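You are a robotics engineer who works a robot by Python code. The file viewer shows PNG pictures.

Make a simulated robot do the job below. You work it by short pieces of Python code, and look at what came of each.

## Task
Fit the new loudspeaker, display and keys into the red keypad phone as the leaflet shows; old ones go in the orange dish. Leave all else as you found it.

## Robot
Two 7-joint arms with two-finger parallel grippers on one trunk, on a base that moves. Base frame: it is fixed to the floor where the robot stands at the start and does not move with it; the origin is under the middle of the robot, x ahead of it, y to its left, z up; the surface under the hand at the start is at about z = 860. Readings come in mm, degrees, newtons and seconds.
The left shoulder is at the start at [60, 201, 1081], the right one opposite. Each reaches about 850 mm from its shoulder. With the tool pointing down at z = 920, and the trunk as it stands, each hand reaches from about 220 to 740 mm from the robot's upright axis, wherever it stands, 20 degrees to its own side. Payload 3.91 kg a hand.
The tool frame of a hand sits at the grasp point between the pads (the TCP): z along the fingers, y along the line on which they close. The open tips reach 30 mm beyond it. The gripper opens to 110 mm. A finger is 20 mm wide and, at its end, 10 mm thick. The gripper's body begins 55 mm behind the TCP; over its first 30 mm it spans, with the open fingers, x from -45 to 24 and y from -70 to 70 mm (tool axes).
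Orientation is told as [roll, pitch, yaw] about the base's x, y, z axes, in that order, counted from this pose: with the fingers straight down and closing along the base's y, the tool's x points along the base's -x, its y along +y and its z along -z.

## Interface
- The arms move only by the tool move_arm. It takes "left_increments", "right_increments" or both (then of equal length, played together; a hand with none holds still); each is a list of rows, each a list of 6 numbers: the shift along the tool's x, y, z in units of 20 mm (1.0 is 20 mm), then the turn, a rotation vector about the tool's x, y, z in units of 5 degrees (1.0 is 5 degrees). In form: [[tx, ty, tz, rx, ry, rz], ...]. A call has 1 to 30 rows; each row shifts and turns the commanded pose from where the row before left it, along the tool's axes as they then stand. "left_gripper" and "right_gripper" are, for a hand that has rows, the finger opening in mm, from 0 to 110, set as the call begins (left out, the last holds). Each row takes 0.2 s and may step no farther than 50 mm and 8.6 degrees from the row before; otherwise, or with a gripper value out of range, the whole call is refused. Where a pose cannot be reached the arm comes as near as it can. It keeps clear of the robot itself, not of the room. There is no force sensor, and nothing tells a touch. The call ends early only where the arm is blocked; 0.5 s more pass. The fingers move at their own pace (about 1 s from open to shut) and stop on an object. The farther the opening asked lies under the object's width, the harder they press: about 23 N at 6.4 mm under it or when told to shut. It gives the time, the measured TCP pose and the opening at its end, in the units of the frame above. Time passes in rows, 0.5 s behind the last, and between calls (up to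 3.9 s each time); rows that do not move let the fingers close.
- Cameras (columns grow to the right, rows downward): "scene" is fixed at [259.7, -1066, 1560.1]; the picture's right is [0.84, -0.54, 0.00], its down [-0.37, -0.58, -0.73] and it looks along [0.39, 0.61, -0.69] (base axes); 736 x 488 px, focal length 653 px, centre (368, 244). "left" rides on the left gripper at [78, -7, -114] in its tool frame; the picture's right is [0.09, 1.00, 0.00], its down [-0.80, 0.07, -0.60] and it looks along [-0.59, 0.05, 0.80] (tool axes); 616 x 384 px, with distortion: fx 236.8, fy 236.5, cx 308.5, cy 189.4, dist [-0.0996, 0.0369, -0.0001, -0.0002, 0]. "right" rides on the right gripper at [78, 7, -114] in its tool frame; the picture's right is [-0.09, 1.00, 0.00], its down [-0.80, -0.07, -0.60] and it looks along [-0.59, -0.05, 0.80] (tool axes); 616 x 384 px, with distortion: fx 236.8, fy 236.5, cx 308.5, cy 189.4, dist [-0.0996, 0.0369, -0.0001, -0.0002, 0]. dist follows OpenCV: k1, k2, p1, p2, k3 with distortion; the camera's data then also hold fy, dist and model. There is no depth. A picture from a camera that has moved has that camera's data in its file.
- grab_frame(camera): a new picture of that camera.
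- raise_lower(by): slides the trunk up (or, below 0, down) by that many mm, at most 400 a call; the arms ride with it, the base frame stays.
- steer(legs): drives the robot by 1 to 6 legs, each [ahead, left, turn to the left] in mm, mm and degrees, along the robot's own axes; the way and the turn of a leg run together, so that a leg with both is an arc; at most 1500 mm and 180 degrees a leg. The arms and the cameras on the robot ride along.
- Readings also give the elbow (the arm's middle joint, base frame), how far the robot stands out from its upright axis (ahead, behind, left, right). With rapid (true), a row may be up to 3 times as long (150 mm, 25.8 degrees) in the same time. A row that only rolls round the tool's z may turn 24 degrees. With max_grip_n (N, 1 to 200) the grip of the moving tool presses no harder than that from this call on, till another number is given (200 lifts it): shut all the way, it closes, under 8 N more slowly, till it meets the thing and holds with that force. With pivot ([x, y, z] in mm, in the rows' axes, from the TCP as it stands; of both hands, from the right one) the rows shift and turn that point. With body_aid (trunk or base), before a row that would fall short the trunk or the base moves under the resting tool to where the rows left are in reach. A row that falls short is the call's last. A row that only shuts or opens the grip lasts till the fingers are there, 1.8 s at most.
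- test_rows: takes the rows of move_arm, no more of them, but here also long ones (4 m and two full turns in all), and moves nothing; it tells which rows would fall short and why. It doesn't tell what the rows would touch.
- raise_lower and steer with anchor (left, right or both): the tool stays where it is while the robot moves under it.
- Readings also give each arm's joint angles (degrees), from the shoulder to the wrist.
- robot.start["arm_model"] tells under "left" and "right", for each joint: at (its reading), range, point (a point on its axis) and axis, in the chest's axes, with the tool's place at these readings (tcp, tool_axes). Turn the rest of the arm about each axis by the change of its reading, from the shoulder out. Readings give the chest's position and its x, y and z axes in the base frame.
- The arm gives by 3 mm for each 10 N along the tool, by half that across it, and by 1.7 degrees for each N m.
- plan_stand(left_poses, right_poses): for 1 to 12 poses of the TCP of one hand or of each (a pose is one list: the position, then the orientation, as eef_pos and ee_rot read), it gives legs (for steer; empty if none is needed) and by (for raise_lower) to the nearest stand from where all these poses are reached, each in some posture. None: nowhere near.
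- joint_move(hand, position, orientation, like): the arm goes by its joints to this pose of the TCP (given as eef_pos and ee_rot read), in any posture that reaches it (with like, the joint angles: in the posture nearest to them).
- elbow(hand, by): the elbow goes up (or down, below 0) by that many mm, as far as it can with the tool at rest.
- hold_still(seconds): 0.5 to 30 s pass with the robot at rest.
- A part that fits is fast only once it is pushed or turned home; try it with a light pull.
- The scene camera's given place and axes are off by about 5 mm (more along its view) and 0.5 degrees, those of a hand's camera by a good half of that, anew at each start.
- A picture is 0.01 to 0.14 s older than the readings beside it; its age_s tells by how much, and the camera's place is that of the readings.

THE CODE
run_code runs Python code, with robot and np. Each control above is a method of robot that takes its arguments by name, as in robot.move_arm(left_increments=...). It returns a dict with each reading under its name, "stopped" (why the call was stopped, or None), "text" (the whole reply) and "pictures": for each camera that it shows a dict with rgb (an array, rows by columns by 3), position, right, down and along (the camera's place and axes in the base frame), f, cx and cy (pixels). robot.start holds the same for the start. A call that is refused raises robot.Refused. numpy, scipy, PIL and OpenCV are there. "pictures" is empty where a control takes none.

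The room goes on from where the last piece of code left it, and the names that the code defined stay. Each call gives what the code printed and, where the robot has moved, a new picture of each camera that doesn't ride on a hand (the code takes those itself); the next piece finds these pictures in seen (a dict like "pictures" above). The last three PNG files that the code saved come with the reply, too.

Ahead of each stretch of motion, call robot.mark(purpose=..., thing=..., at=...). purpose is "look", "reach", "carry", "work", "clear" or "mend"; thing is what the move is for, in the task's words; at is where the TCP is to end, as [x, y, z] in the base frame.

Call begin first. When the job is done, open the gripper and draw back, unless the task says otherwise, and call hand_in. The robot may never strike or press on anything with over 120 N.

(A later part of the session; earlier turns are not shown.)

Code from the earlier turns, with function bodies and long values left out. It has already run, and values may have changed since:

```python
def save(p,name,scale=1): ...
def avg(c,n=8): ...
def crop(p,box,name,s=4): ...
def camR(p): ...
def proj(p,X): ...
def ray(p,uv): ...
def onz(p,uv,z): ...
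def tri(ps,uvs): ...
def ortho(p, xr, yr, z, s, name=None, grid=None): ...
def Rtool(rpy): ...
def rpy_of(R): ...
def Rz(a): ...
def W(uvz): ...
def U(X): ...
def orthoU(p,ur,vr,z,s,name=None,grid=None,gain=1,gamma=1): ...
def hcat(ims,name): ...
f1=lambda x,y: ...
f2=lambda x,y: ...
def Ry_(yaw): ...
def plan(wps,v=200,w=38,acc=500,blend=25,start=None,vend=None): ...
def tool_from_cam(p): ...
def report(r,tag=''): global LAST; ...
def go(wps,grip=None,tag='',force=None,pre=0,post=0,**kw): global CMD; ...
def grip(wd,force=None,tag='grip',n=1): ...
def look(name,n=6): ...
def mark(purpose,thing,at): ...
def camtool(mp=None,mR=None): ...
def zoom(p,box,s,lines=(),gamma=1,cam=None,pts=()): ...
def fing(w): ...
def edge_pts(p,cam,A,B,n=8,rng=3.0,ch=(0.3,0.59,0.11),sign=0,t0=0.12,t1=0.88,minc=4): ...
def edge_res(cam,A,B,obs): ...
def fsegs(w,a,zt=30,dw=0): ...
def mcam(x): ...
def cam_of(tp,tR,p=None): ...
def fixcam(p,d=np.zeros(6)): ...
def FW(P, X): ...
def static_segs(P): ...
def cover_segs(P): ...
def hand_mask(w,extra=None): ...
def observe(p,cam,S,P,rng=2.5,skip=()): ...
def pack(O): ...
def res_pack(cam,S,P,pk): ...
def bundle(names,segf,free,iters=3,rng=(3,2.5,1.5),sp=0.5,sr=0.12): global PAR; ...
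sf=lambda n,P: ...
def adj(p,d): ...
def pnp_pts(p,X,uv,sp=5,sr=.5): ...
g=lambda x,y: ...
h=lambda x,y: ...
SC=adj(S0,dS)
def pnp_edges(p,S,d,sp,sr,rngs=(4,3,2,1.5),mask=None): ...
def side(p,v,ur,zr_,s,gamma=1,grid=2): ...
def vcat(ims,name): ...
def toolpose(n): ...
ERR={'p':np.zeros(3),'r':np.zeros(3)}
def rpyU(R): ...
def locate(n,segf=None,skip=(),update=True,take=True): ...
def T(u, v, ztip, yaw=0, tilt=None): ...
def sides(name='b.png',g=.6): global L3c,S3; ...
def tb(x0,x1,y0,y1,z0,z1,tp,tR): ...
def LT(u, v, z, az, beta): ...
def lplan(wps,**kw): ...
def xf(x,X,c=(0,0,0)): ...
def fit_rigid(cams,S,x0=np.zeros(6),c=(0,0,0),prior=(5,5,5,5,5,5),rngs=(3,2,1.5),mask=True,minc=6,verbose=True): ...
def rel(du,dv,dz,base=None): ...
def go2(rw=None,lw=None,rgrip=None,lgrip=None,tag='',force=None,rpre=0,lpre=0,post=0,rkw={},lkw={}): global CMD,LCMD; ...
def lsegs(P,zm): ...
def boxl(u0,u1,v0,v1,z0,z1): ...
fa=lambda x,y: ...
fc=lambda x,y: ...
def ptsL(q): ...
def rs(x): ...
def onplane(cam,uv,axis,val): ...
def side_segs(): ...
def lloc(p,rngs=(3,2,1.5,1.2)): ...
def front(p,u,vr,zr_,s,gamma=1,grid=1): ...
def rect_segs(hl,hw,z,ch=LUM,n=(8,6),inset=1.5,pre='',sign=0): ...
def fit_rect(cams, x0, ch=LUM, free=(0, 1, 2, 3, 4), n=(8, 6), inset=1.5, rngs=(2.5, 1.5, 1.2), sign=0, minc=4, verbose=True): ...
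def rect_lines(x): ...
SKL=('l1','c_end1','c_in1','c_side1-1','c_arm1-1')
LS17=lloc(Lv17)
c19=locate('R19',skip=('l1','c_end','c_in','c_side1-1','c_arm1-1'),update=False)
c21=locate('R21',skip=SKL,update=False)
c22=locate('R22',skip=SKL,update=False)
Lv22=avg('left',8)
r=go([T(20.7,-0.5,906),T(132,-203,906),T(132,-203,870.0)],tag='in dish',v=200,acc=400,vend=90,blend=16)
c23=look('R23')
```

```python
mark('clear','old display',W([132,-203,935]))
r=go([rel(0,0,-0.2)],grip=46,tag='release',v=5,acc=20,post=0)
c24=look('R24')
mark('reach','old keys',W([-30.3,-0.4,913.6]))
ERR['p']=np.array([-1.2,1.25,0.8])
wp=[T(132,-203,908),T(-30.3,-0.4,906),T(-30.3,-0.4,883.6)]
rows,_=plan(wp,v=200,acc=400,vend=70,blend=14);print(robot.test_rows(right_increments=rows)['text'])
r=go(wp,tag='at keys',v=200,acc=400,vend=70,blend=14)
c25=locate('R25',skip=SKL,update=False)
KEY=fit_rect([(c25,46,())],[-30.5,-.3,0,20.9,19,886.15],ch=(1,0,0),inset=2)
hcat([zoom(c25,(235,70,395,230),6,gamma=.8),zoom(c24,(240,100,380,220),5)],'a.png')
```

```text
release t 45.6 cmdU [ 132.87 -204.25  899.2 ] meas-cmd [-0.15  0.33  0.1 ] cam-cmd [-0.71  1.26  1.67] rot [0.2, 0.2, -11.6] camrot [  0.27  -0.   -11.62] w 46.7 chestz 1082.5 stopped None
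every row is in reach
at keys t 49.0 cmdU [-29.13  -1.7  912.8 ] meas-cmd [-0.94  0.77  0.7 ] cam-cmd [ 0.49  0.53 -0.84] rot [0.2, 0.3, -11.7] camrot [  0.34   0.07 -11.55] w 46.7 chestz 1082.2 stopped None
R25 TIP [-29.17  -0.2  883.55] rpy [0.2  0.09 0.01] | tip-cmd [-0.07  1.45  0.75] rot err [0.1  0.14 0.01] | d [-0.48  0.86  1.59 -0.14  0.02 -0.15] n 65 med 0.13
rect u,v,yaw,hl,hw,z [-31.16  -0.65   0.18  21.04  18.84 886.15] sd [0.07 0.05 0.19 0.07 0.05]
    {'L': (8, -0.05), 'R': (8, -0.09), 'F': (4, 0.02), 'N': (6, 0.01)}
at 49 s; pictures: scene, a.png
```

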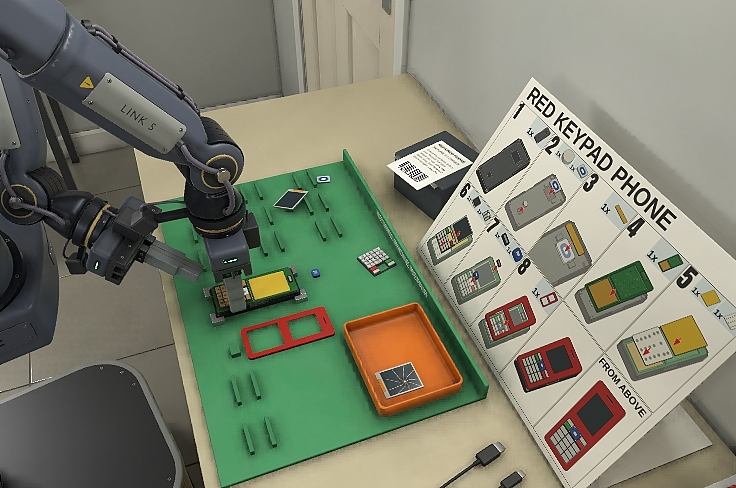

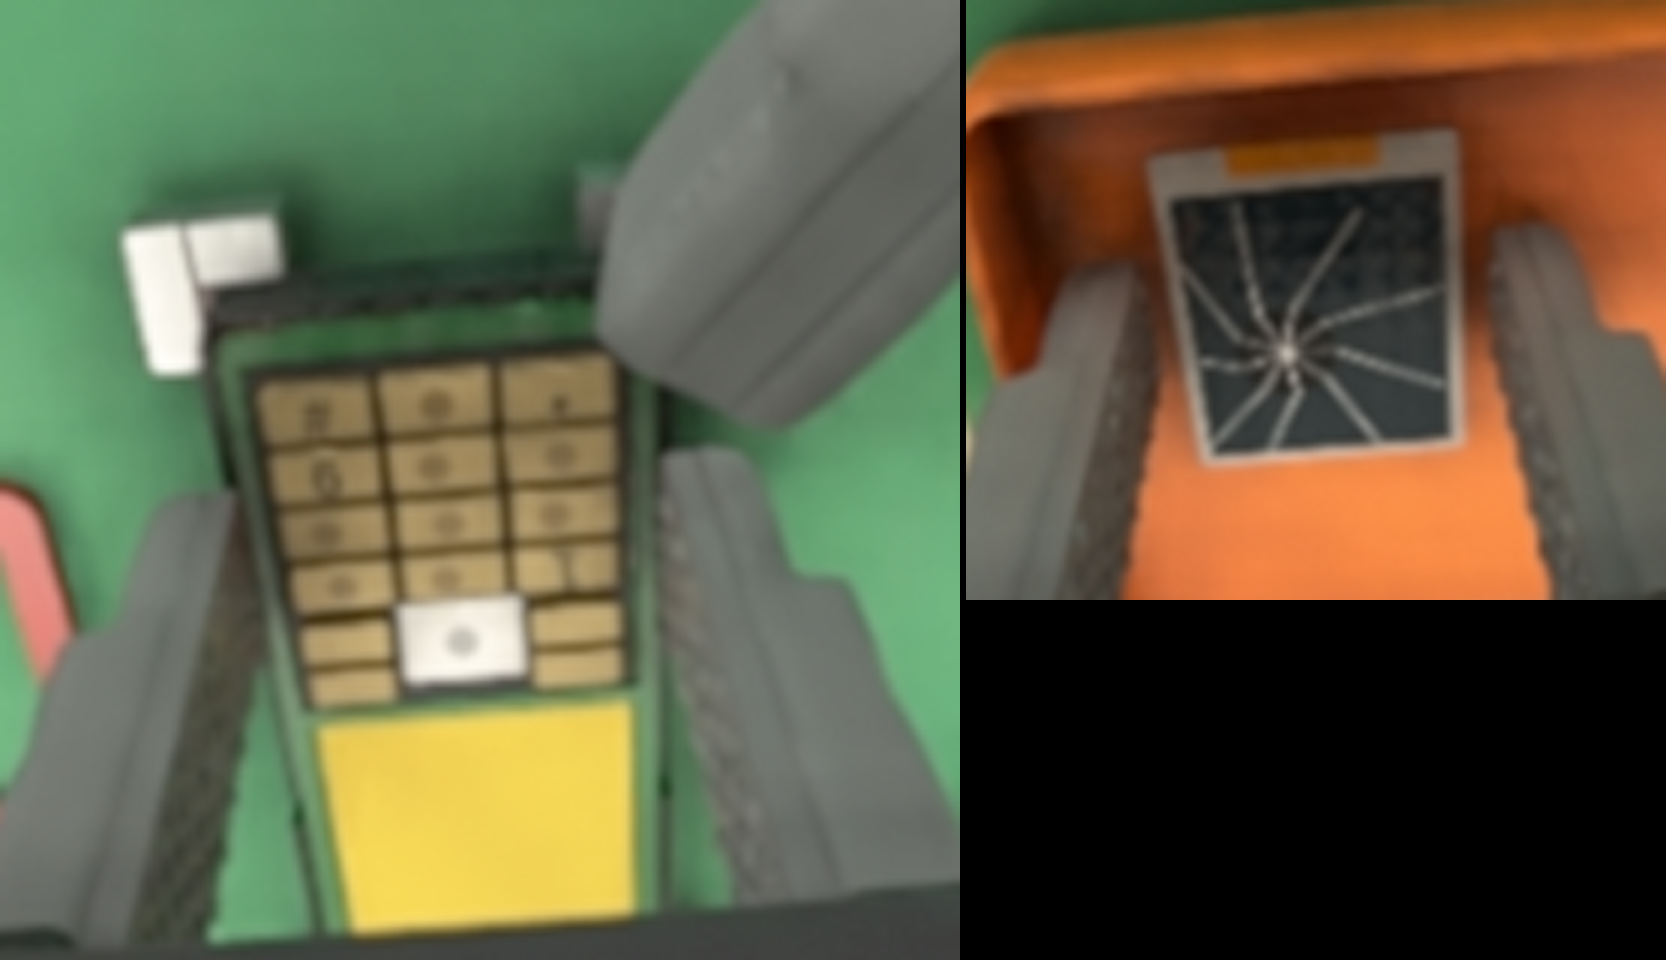

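```python
mark('work','old keys',W([-30,-0.4,919]))
r=go([rel(0,-0.2,0.5)],grip=0,force=10,tag='close',v=5,acc=30,post=5)
c26=locate('R26',skip=SKL,update=False)
if r['right_gripper_width']>34:
    r=go([rel(0,0,3.5)],tag='lift',v=10,acc=40)
c27=locate('R27',skip=SKL,update=False)
Lv27=avg('left',8)
hcat([zoom(c26,(235,70,395,230),5,gamma=.8),zoom(c27,(235,70,395,230),5,gamma=.8)],'a.png');zoom(Lv27,(240,90,400,150),10,gamma=.6).rotate(180).save('c.png')
```

```text
close t 51.4 cmdU [-29.13  -1.9  913.3 ] meas-cmd [ 0.    0.86 -1.2 ] cam-cmd [-0.29  0.48 -0.21] rot [0.3, 0.2, -11.7] camrot [  0.37  -0.03 -11.63] w 37.9 chestz 1082.2 stopped None
R26 TIP [-29.39  -1.09 883.97] rpy [0.26 0.01 0.03] | tip-cmd [-0.29  0.76  0.67] rot err [0.16 0.06 0.03] | d [ 0.04  0.19  0.88 -0.11  0.03 -0.06] n 66 med 0.15
lift t 52.2 cmdU [-29.13  -1.9  916.8 ] meas-cmd [-0.82  0.38 -0.2 ] cam-cmd [-1.09  1.58 -0.16] rot [0.3, 0.2, -11.6] camrot [  0.28  -0.05 -11.54] w 37.9 chestz 1082.2 stopped None
R27 TIP [-29.87  -0.37 887.3 ] rpy [ 0.26 -0.03  0.06] | tip-cmd [-0.77  1.48  0.5 ] rot err [0.16 0.02 0.06] | d [ 0.33 -0.18  0.66 -0.03  0.02 -0.11] n 72 med 0.15
at 52 s; pictures: scene, a.png, c.png
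```

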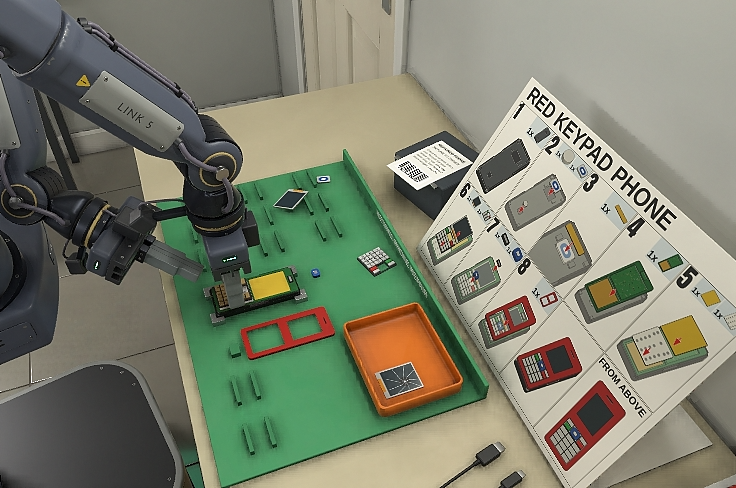

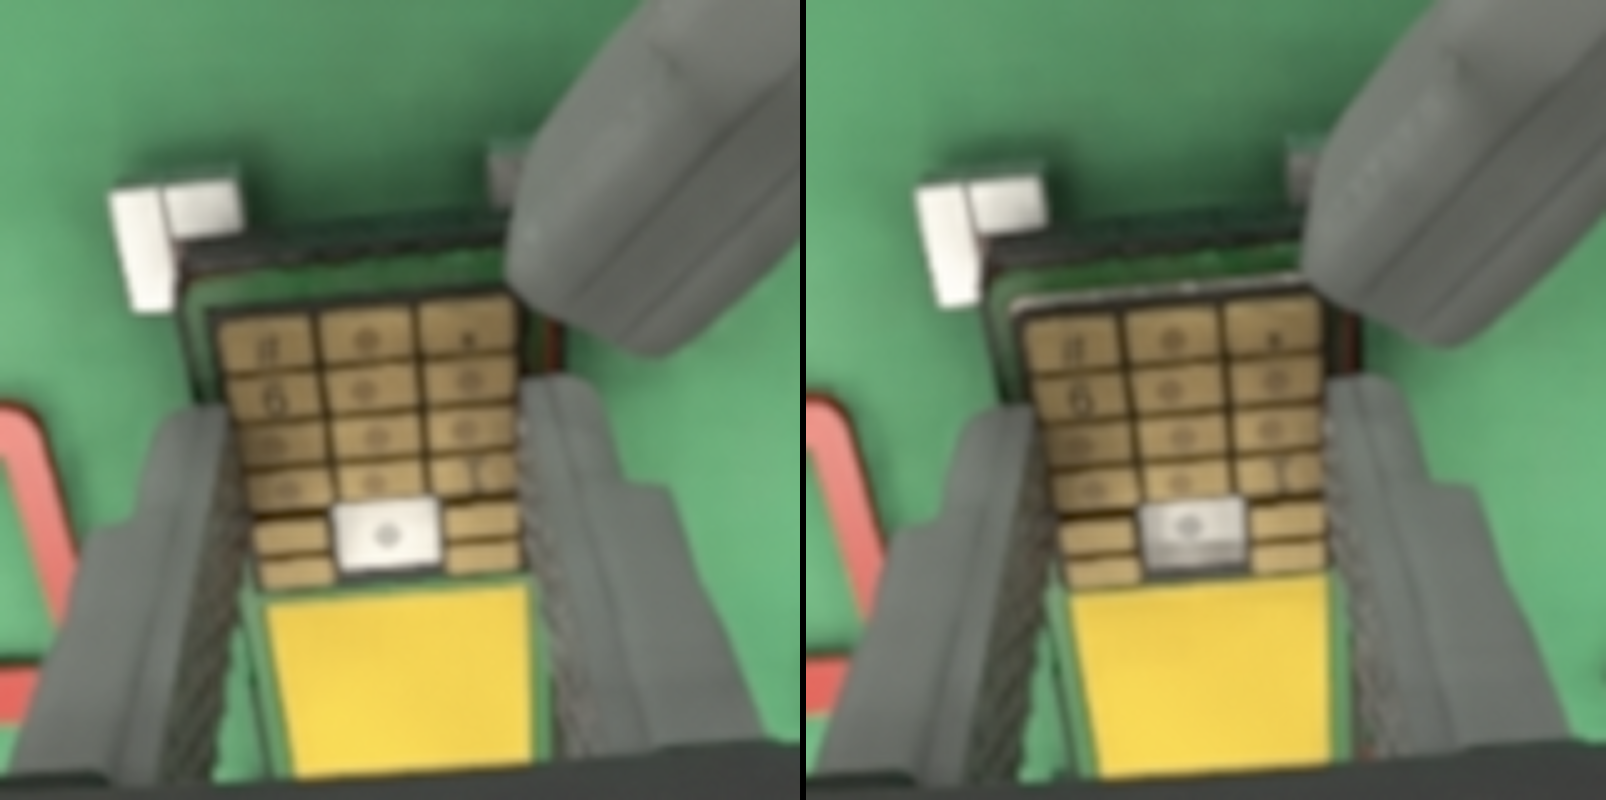

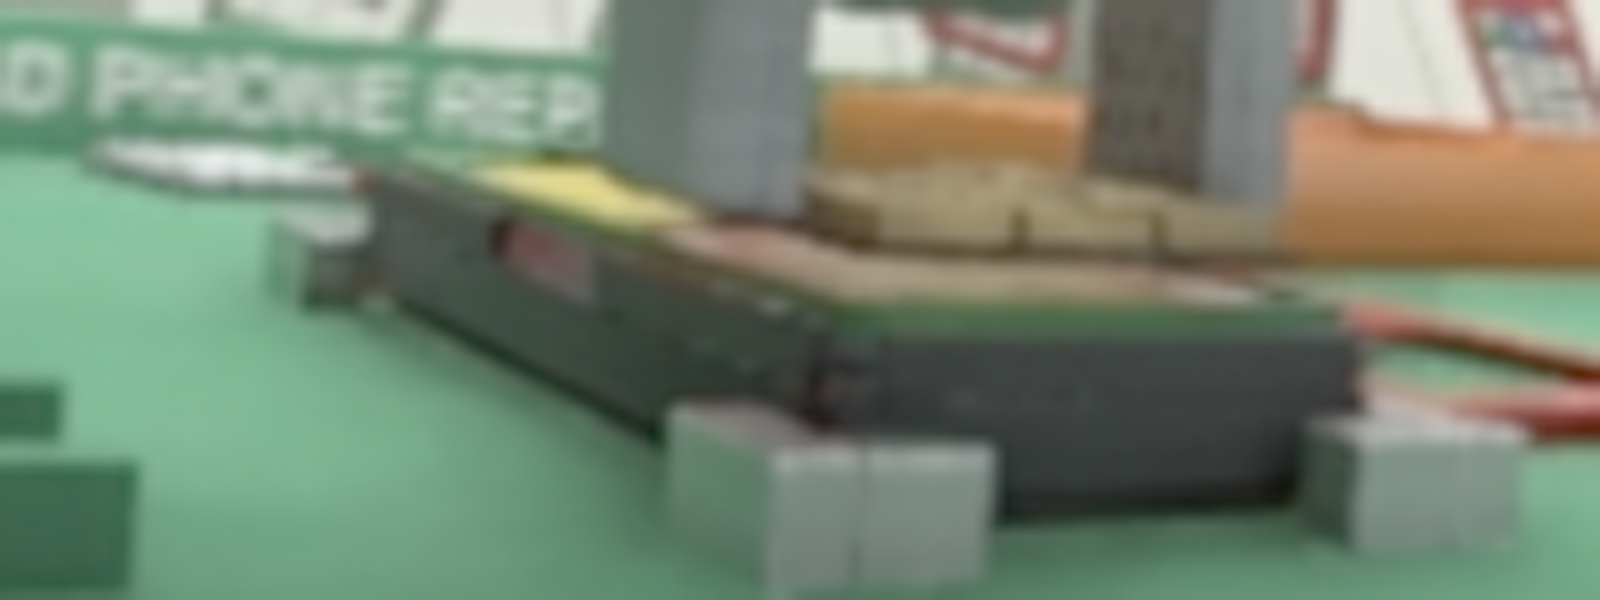

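```python
ERR['p']=np.array([-0.7,1.2,0.6])
mark('carry','old keys',W([130,-148,900]))
r=go([T(-29.5,-0.5,907),T(130,-148,907),T(130,-148,870.3)],tag='in dish',v=200,acc=400,vend=90,blend=14)
c28=look('R28')
mark('clear','old keys',W([130,-148,935]))
r=go([rel(0,0,-0.2)],grip=46,tag='release',v=5,acc=20)
c29=look('R29')
hcat([zoom(c28,(200,80,420,230),4),zoom(c29,(200,80,420,230),4)],'a.png')
Lv29=avg('left',8);zoom(Lv29,(240,90,400,150),10,gamma=.6).rotate(180).save('c.png')
```

```text
in dish t 55.4 cmdU [ 130.67 -149.25  899.7 ] meas-cmd [0.25 0.31 2.2 ] cam-cmd [-0.96  1.35  1.73] rot [0.3, -0.1, -11.7] camrot [  0.33  -0.2  -11.69] w 37.9 chestz 1082.3 stopped None
release t 56.1 cmdU [ 130.67 -149.25  899.5 ] meas-cmd [-0.5   0.47  2.  ] cam-cmd [-0.64  0.75  1.75] rot [0.2, -0.2, -11.7] camrot [  0.26  -0.21 -11.7 ] w 45.7 chestz 1082.2 stopped None
at 56 s; pictures: scene, a.png, c.png
```

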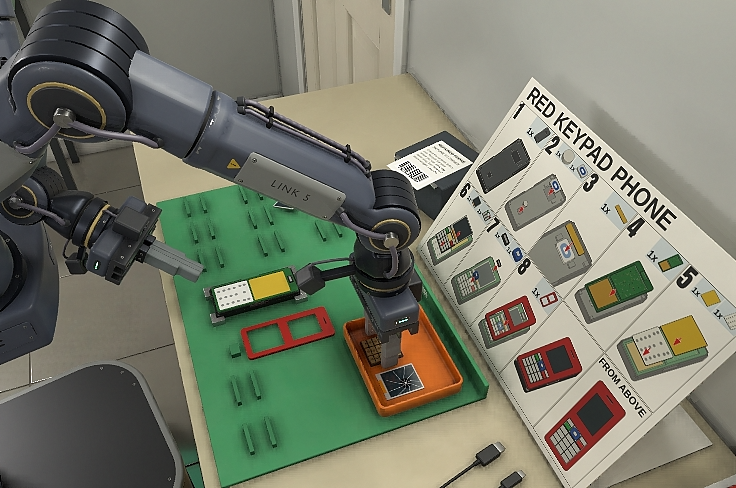

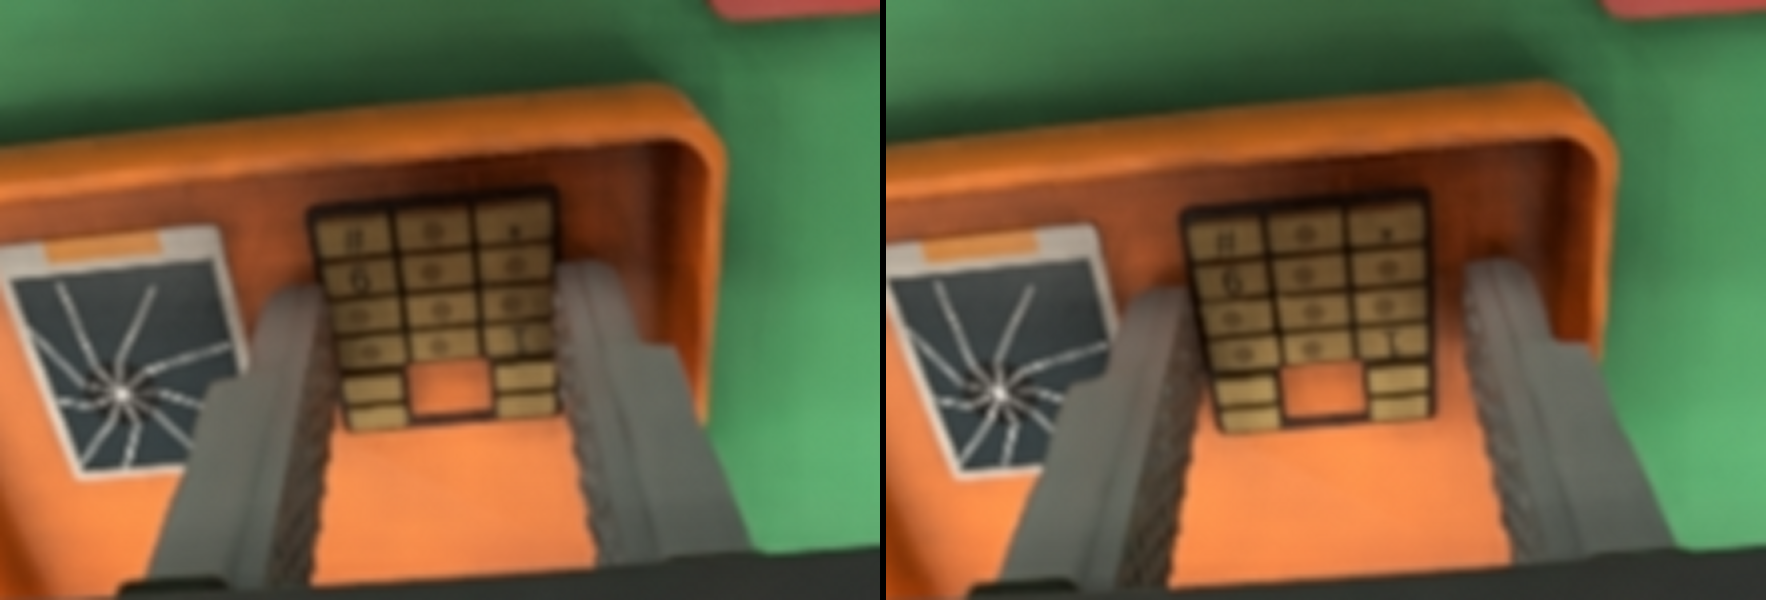

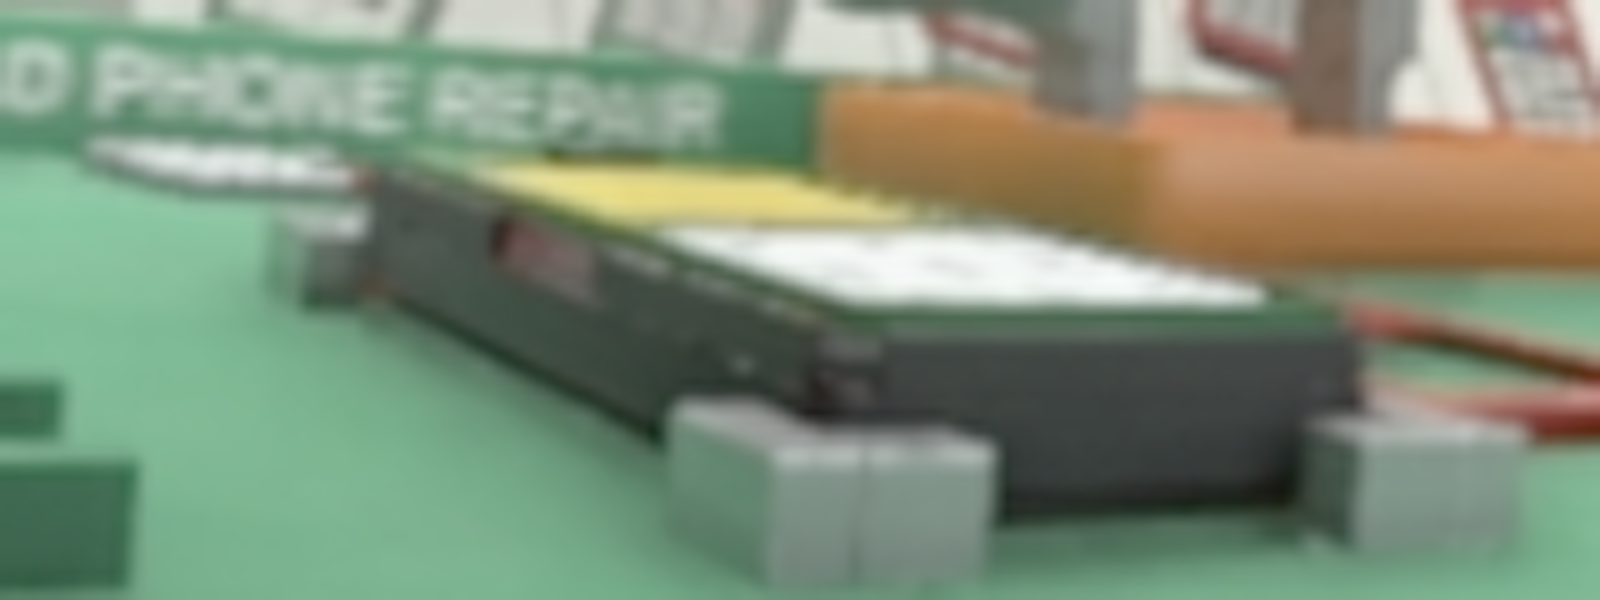

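```python
ERR['p']=np.array([-0.9,1.2,0.6]);ERR['r']=np.array([0.05,0.1,0])
mark('reach','main board',W([-0.5,-0.4,908.5]))
r=go([T(130,-148,908),T(-0.5,-0.4,904)],tag='over board',v=200,acc=400,vend=250,blend=16)
c30=locate('R30',skip=SKL)
zoom(c30,(240,40,380,225),7,gamma=.75).save('a.png')
hcat([orthoU(c30,(-66,66),(-34,34),882.5,9,grid=5,gamma=.7)],'b.png')
S30=dict(SC);S30['rgb']=avg('scene',6)['rgb'];zoom(S30,(335,295,475,425),7).save('c.png')
```

```text
over board t 58.3 cmdU [  0.35  -1.57 933.4 ] meas-cmd [-0.72 -0.25  1.3 ] cam-cmd [-1.7   1.17  1.14] rot [-0.2, 0.2, -11.7] camrot [ -0.21   0.06 -11.63] w 45.7 chestz 1082.2 stopped None
R30 TIP [  0.07  -0.42 904.33] rpy [-0.22  0.14 -0.01] | tip-cmd [-0.33  1.18  0.93] rot err [-0.17  0.24 -0.01] | d [ 1.5   0.1  -0.21 -0.    0.07 -0.09] n 91 med 0.11
at 58 s; pictures: scene, a.png, b.png, c.png
```

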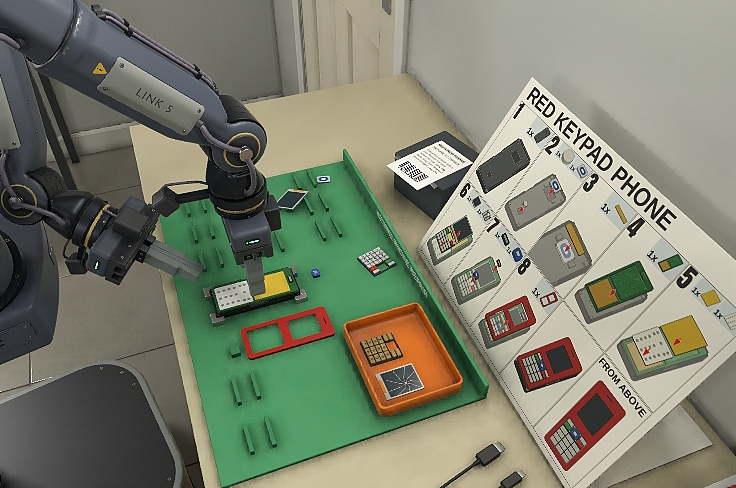

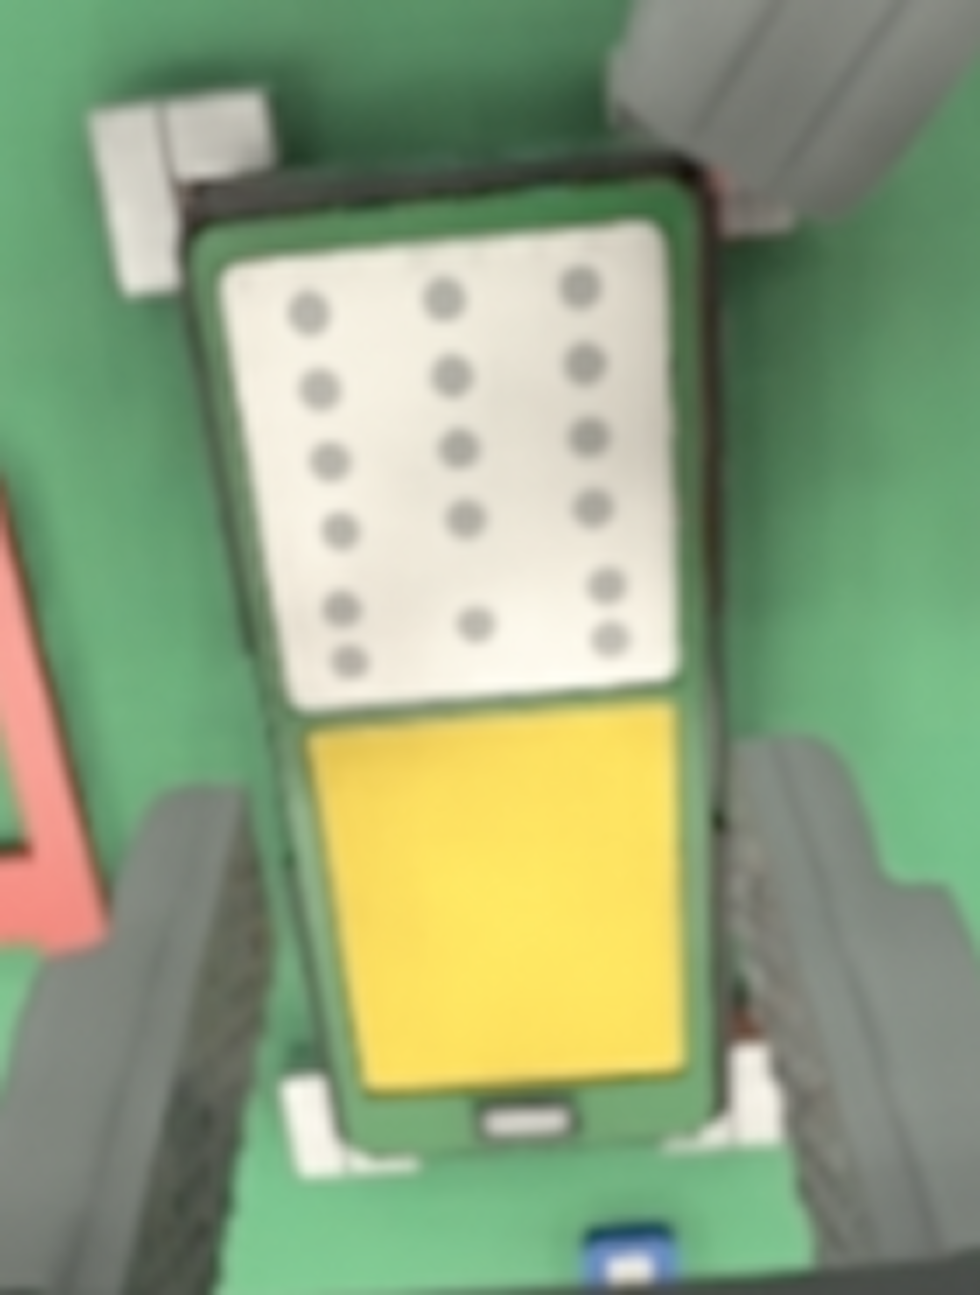

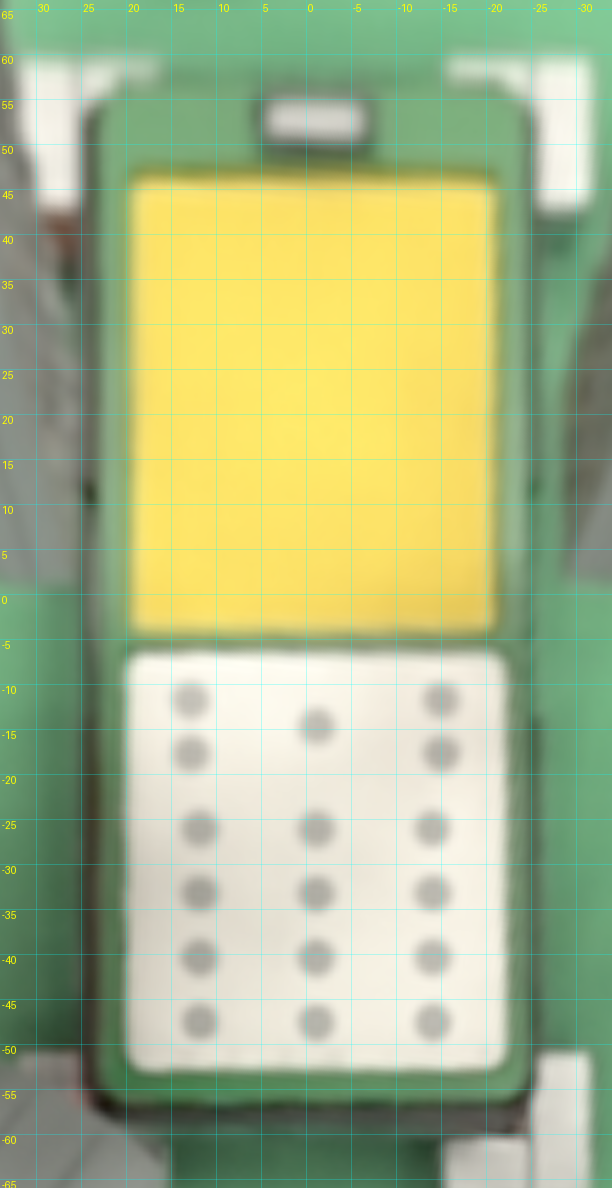

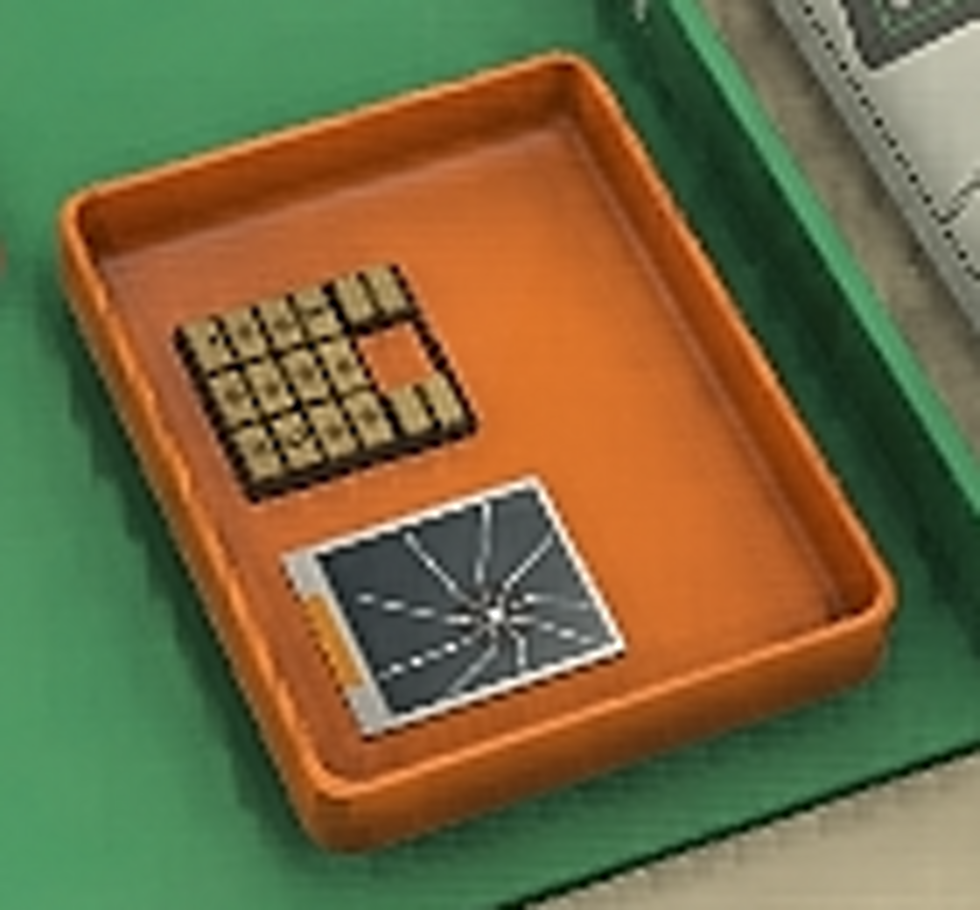

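```python
DOME=fit_rect([(c30,45.7,())],[-29.7,-.9,0,23.3,21,882.3],ch=(.5,0,.5),inset=4,n=(10,8))
YEL=fit_rect([(c30,45.7,())],[21,-.9,0,25.4,20.2,882.3],ch=(1,0,0),inset=3,n=(10,8))
DOME0,YEL0=DOME.copy(),YEL.copy()
EAR0=fit_rect([(c30,None,())],[52,-.9,0,2,5.4,884],inset=1.2,n=(2,4),free=(0,1,3,4))
ERR['p']=np.array([-0.6,1.3,1.0])
r=go([T(-0.4,-0.9,878.8)],grip=55,tag='at board',v=50,acc=120,vend=60)
c31=locate('R31',skip=SKL,update=False)
Lv31=avg('left',8)
zoom(c31,(235,40,395,230),6,gamma=.7).save('a.png');zoom(Lv31,(240,90,400,150),10,gamma=.6).rotate(180).save('c.png')
```

```text
rect u,v,yaw,hl,hw,z [-29.68  -1.17   0.11  23.11  21.06 882.3 ] sd [0.05 0.04 0.15 0.05 0.04]
    {'L': (10, 0.02), 'R': (10, 0.01), 'F': (8, 0.01), 'N': (8, 0.02)}
rect u,v,yaw,hl,hw,z [ 21.02  -0.78  -0.01  25.07  20.04 882.3 ] sd [0.07 0.05 0.17 0.07 0.05]
    {'L': (10, 0.01), 'R': (10, -0.05), 'F': (8, 0.0), 'N': (8, -0.03)}
rect u,v,yaw,hl,hw,z [ 51.38  -0.96   0.     1.77   5.05 884.  ] sd [0.11 0.11 0.11 0.11]
    {'L': (2, 0.0), 'R': (2, 0.0), 'F': (4, 0.01), 'N': (4, -0.02)}
at board t 59.8 cmdU [  0.08  -2.29 907.8 ] meas-cmd [-0.17  0.62  0.6 ] cam-cmd [-1.    1.4  -0.38] rot [0.1, -0.3, -11.7] camrot [  0.21  -0.33 -11.65] w 54.8 chestz 1082.2 stopped None
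R31 TIP [ -0.34  -1.46 878.41] rpy [ 0.14 -0.28 -0.04] | tip-cmd [-0.54  0.74  0.61] rot err [-0.02 -0.04 -0.05] | d [ 0.44 -0.65  0.99 -0.07  0.05 -0.11] n 76 med 0.15
at 60 s; pictures: scene, a.png, c.png
```

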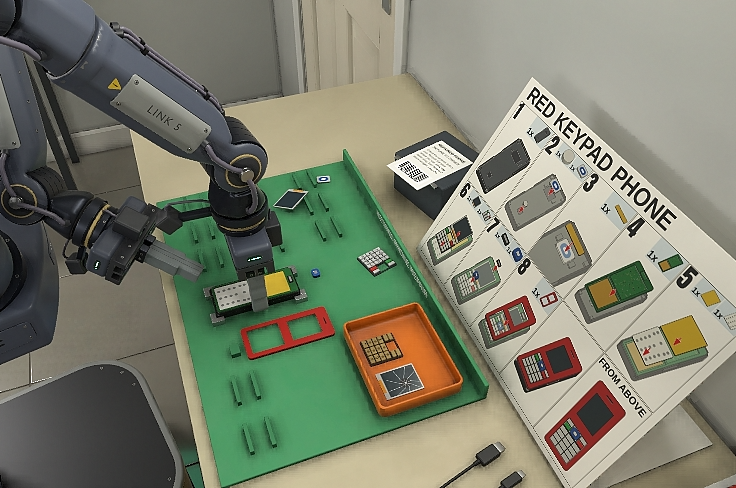

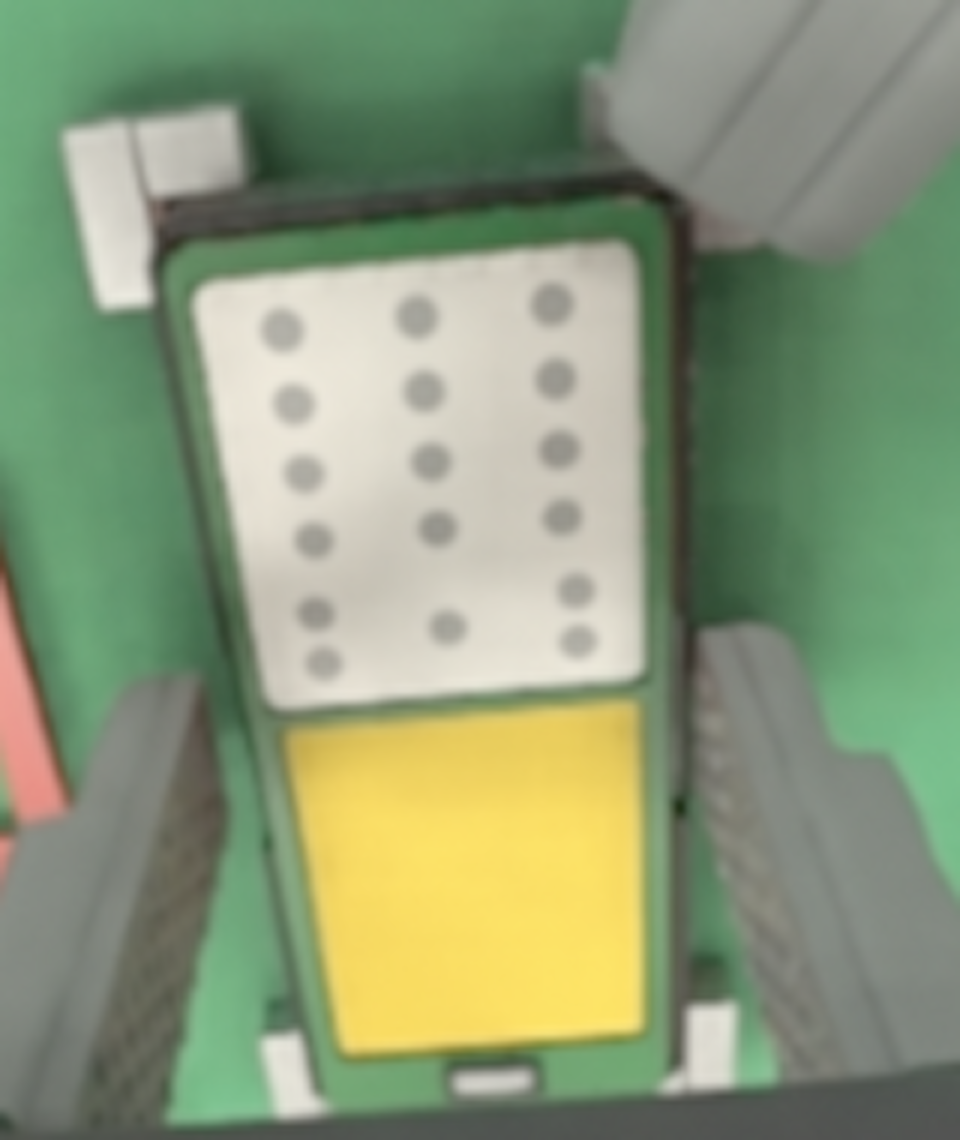

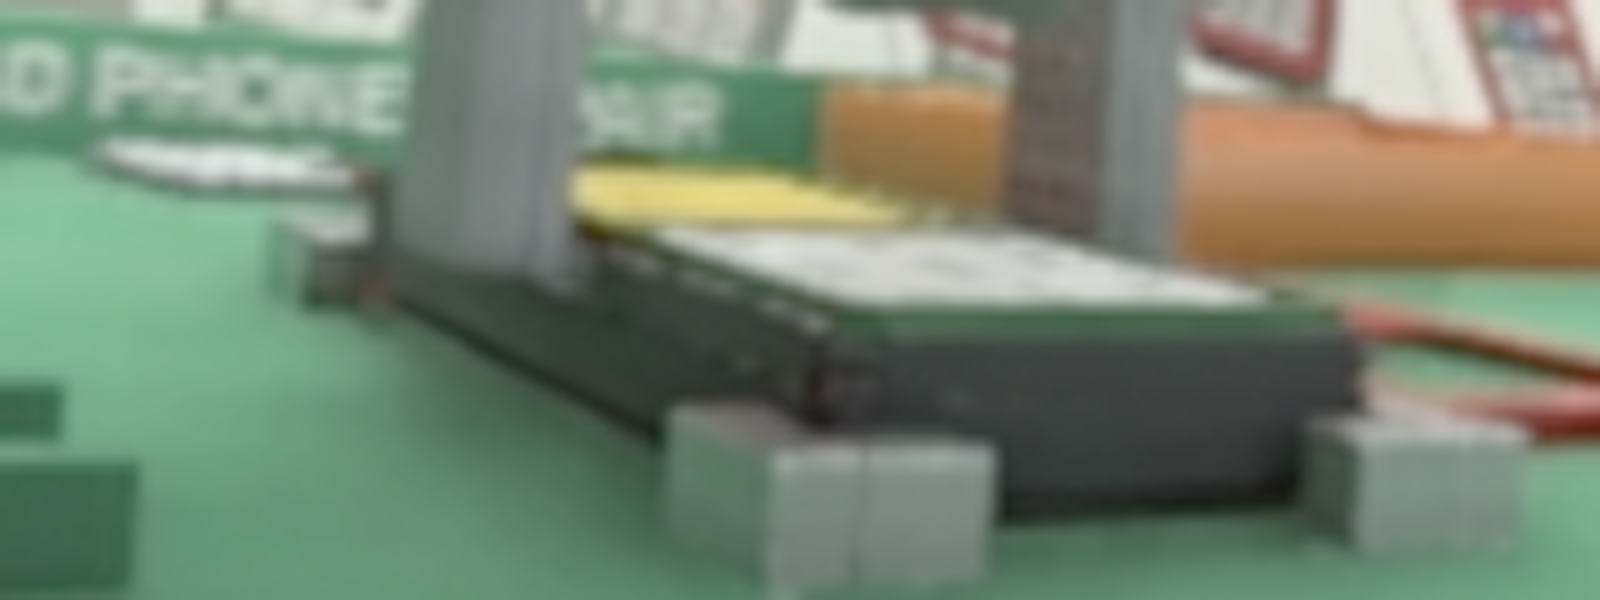

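```python
mark('work','main board',W([-0.4,-0.9,912]))
r=go([rel(0,0.4,0.2)],grip=0,force=14,tag='close',v=5,acc=30,post=5)
c32=locate('R32',skip=SKL,update=False)
if r['right_gripper_width']<50:
    r=go([rel(0,0,3.2)],tag='lift',v=8,acc=40)
c33=locate('R33',skip=SKL,update=False)
Lv33=avg('left',8)
hcat([zoom(c32,(235,40,395,230),5,gamma=.7),zoom(c33,(235,40,395,230),5,gamma=.7)],'a.png');zoom(Lv33,(240,90,400,150),10,gamma=.6).rotate(180).save('c.png')
```

```text
close t 61.8 cmdU [  0.08  -1.89 908.  ] meas-cmd [-1.5  -0.26  0.  ] cam-cmd [-0.22  0.23 -0.2 ] rot [0.3, -0.1, -11.7] camrot [  0.34  -0.25 -11.64] w 47.1 chestz 1082.2 stopped None
R32 TIP [ -0.54  -0.91 878.57] rpy [ 0.28 -0.15 -0.06] | tip-cmd [-0.74  0.89  0.57] rot err [ 0.11  0.09 -0.06] | d [-0.47  0.6   0.77 -0.06  0.1  -0.12] n 76 med 0.13
lift t 62.6 cmdU [  0.08  -1.89 911.2 ] meas-cmd [-1.11 -0.18  0.9 ] cam-cmd [-0.89  1.47  0.23] rot [0.3, -0.1, -11.7] camrot [  0.34  -0.19 -11.62] w 47.1 chestz 1082.2 stopped None
R33 TIP [ -0.92  -0.54 881.82] rpy [ 0.29 -0.18 -0.05] | tip-cmd [-1.12  1.26  0.62] rot err [ 0.12  0.06 -0.06] | d [-0.2  -0.27  0.39 -0.05  0.02 -0.14] n 81 med 0.11
at 63 s; pictures: scene, a.png, c.png
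```

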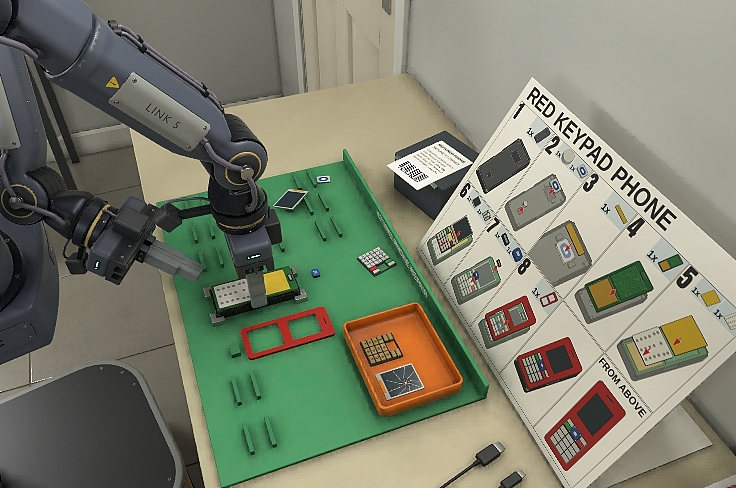

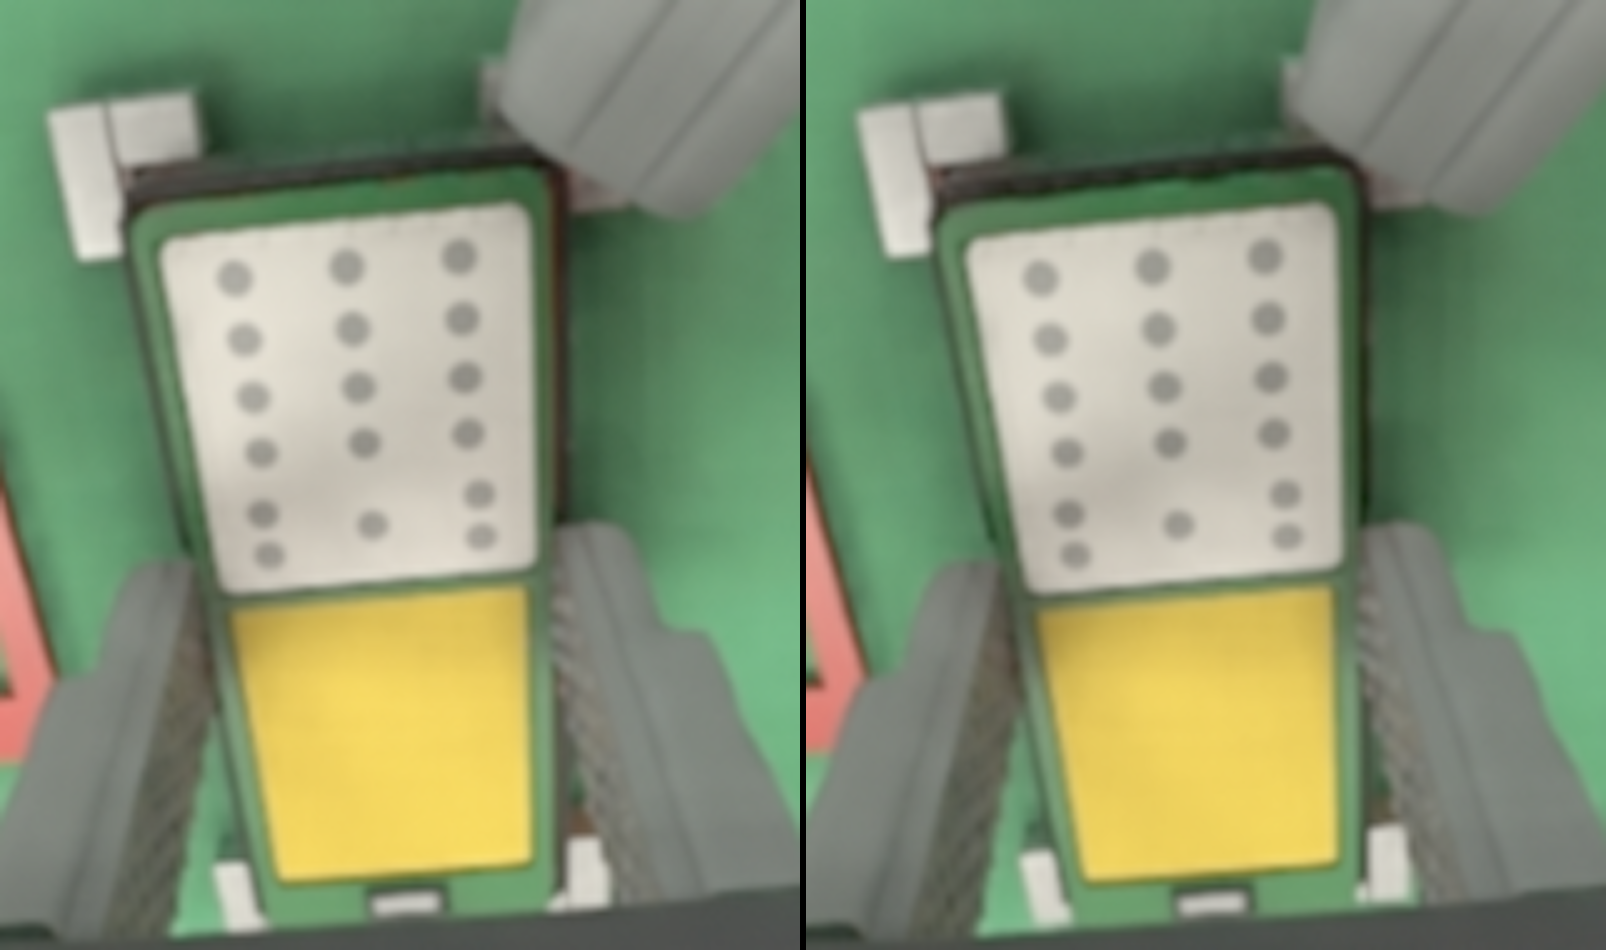

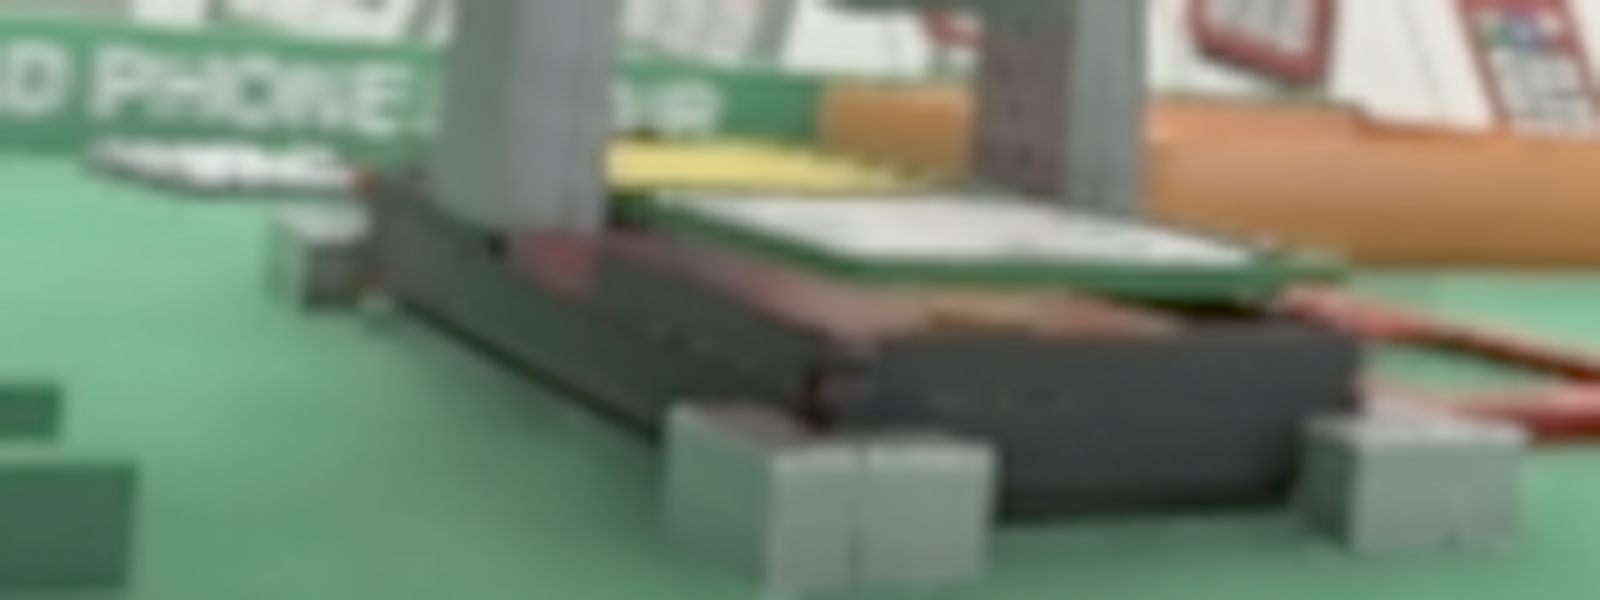

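```python
B32=fit_rect([(c32,47.1,())],DOME0,ch=(.5,0,.5),inset=4,n=(10,8));Y32=fit_rect([(c32,47.1,())],YEL0,ch=(1,0,0),inset=3,n=(10,8))
BRP=(47.5,94.6)
ERR['p']=np.array([-0.9,1.3,0.7]);ERR['r']=np.array([0.1,0.05,-0.05])
mark('carry','main board',W([BRP[0],BRP[1],901.5]))
r=go([T(-0.6,-0.7,894),T(BRP[0],BRP[1],894),T(BRP[0],BRP[1],871.9)],tag='board down',v=110,acc=200,vend=50,blend=9)
SKB=('l1','c_end1','c_in1','c_side1-1','c_arm1-1','l2an0','l2bn0','l2ae0','l2be0')
c34=locate('R34',skip=SKB,update=False)
save(c34,'a.png',2)
Lv34=avg('left',8);zoom(Lv34,(230,80,530,160),6,gamma=.6).rotate(180).save('c.png')
S34=dict(SC);S34['rgb']=avg('scene',8)['rgb'];zoom(S34,(195,250,315,335),12,gamma=.55).save('b.png')
```

```text
rect u,v,yaw,hl,hw,z [-29.59  -0.66   0.1   23.07  21.12 882.3 ] sd [0.04 0.04 0.16 0.04 0.04]
    {'L': (8, 0.0), 'R': (8, 0.01), 'F': (8, -0.02), 'N': (8, -0.0)}
rect u,v,yaw,hl,hw,z [ 21.19  -1.1    0.06  24.9   20.05 882.3 ] sd [5.66 0.05 0.18 5.66 0.05]
    {'L': (10, 0.02), 'R': (8, 0.0), 'N': (8, -0.03)}
board down t 65.4 cmdU [ 48.37  93.35 901.2 ] meas-cmd [-0.44  0.93  1.1 ] cam-cmd [-1.28  0.59 -0.06] rot [-0.1, 0.2, -11.7] camrot [ -0.11   0.13 -11.68] w 47.1 chestz 1082.2 stopped None
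R34 TIP [ 47.55  94.25 872.01] rpy [-0.32  0.16 -0.05] | tip-cmd [-0.85  0.95  0.81] rot err [-0.22  0.21 -0.1 ] | d [ 0.53  0.48  0.87 -0.21  0.03 -0.07] n 36 med 0.08
at 65 s; pictures: scene, a.png, c.png, b.png
```

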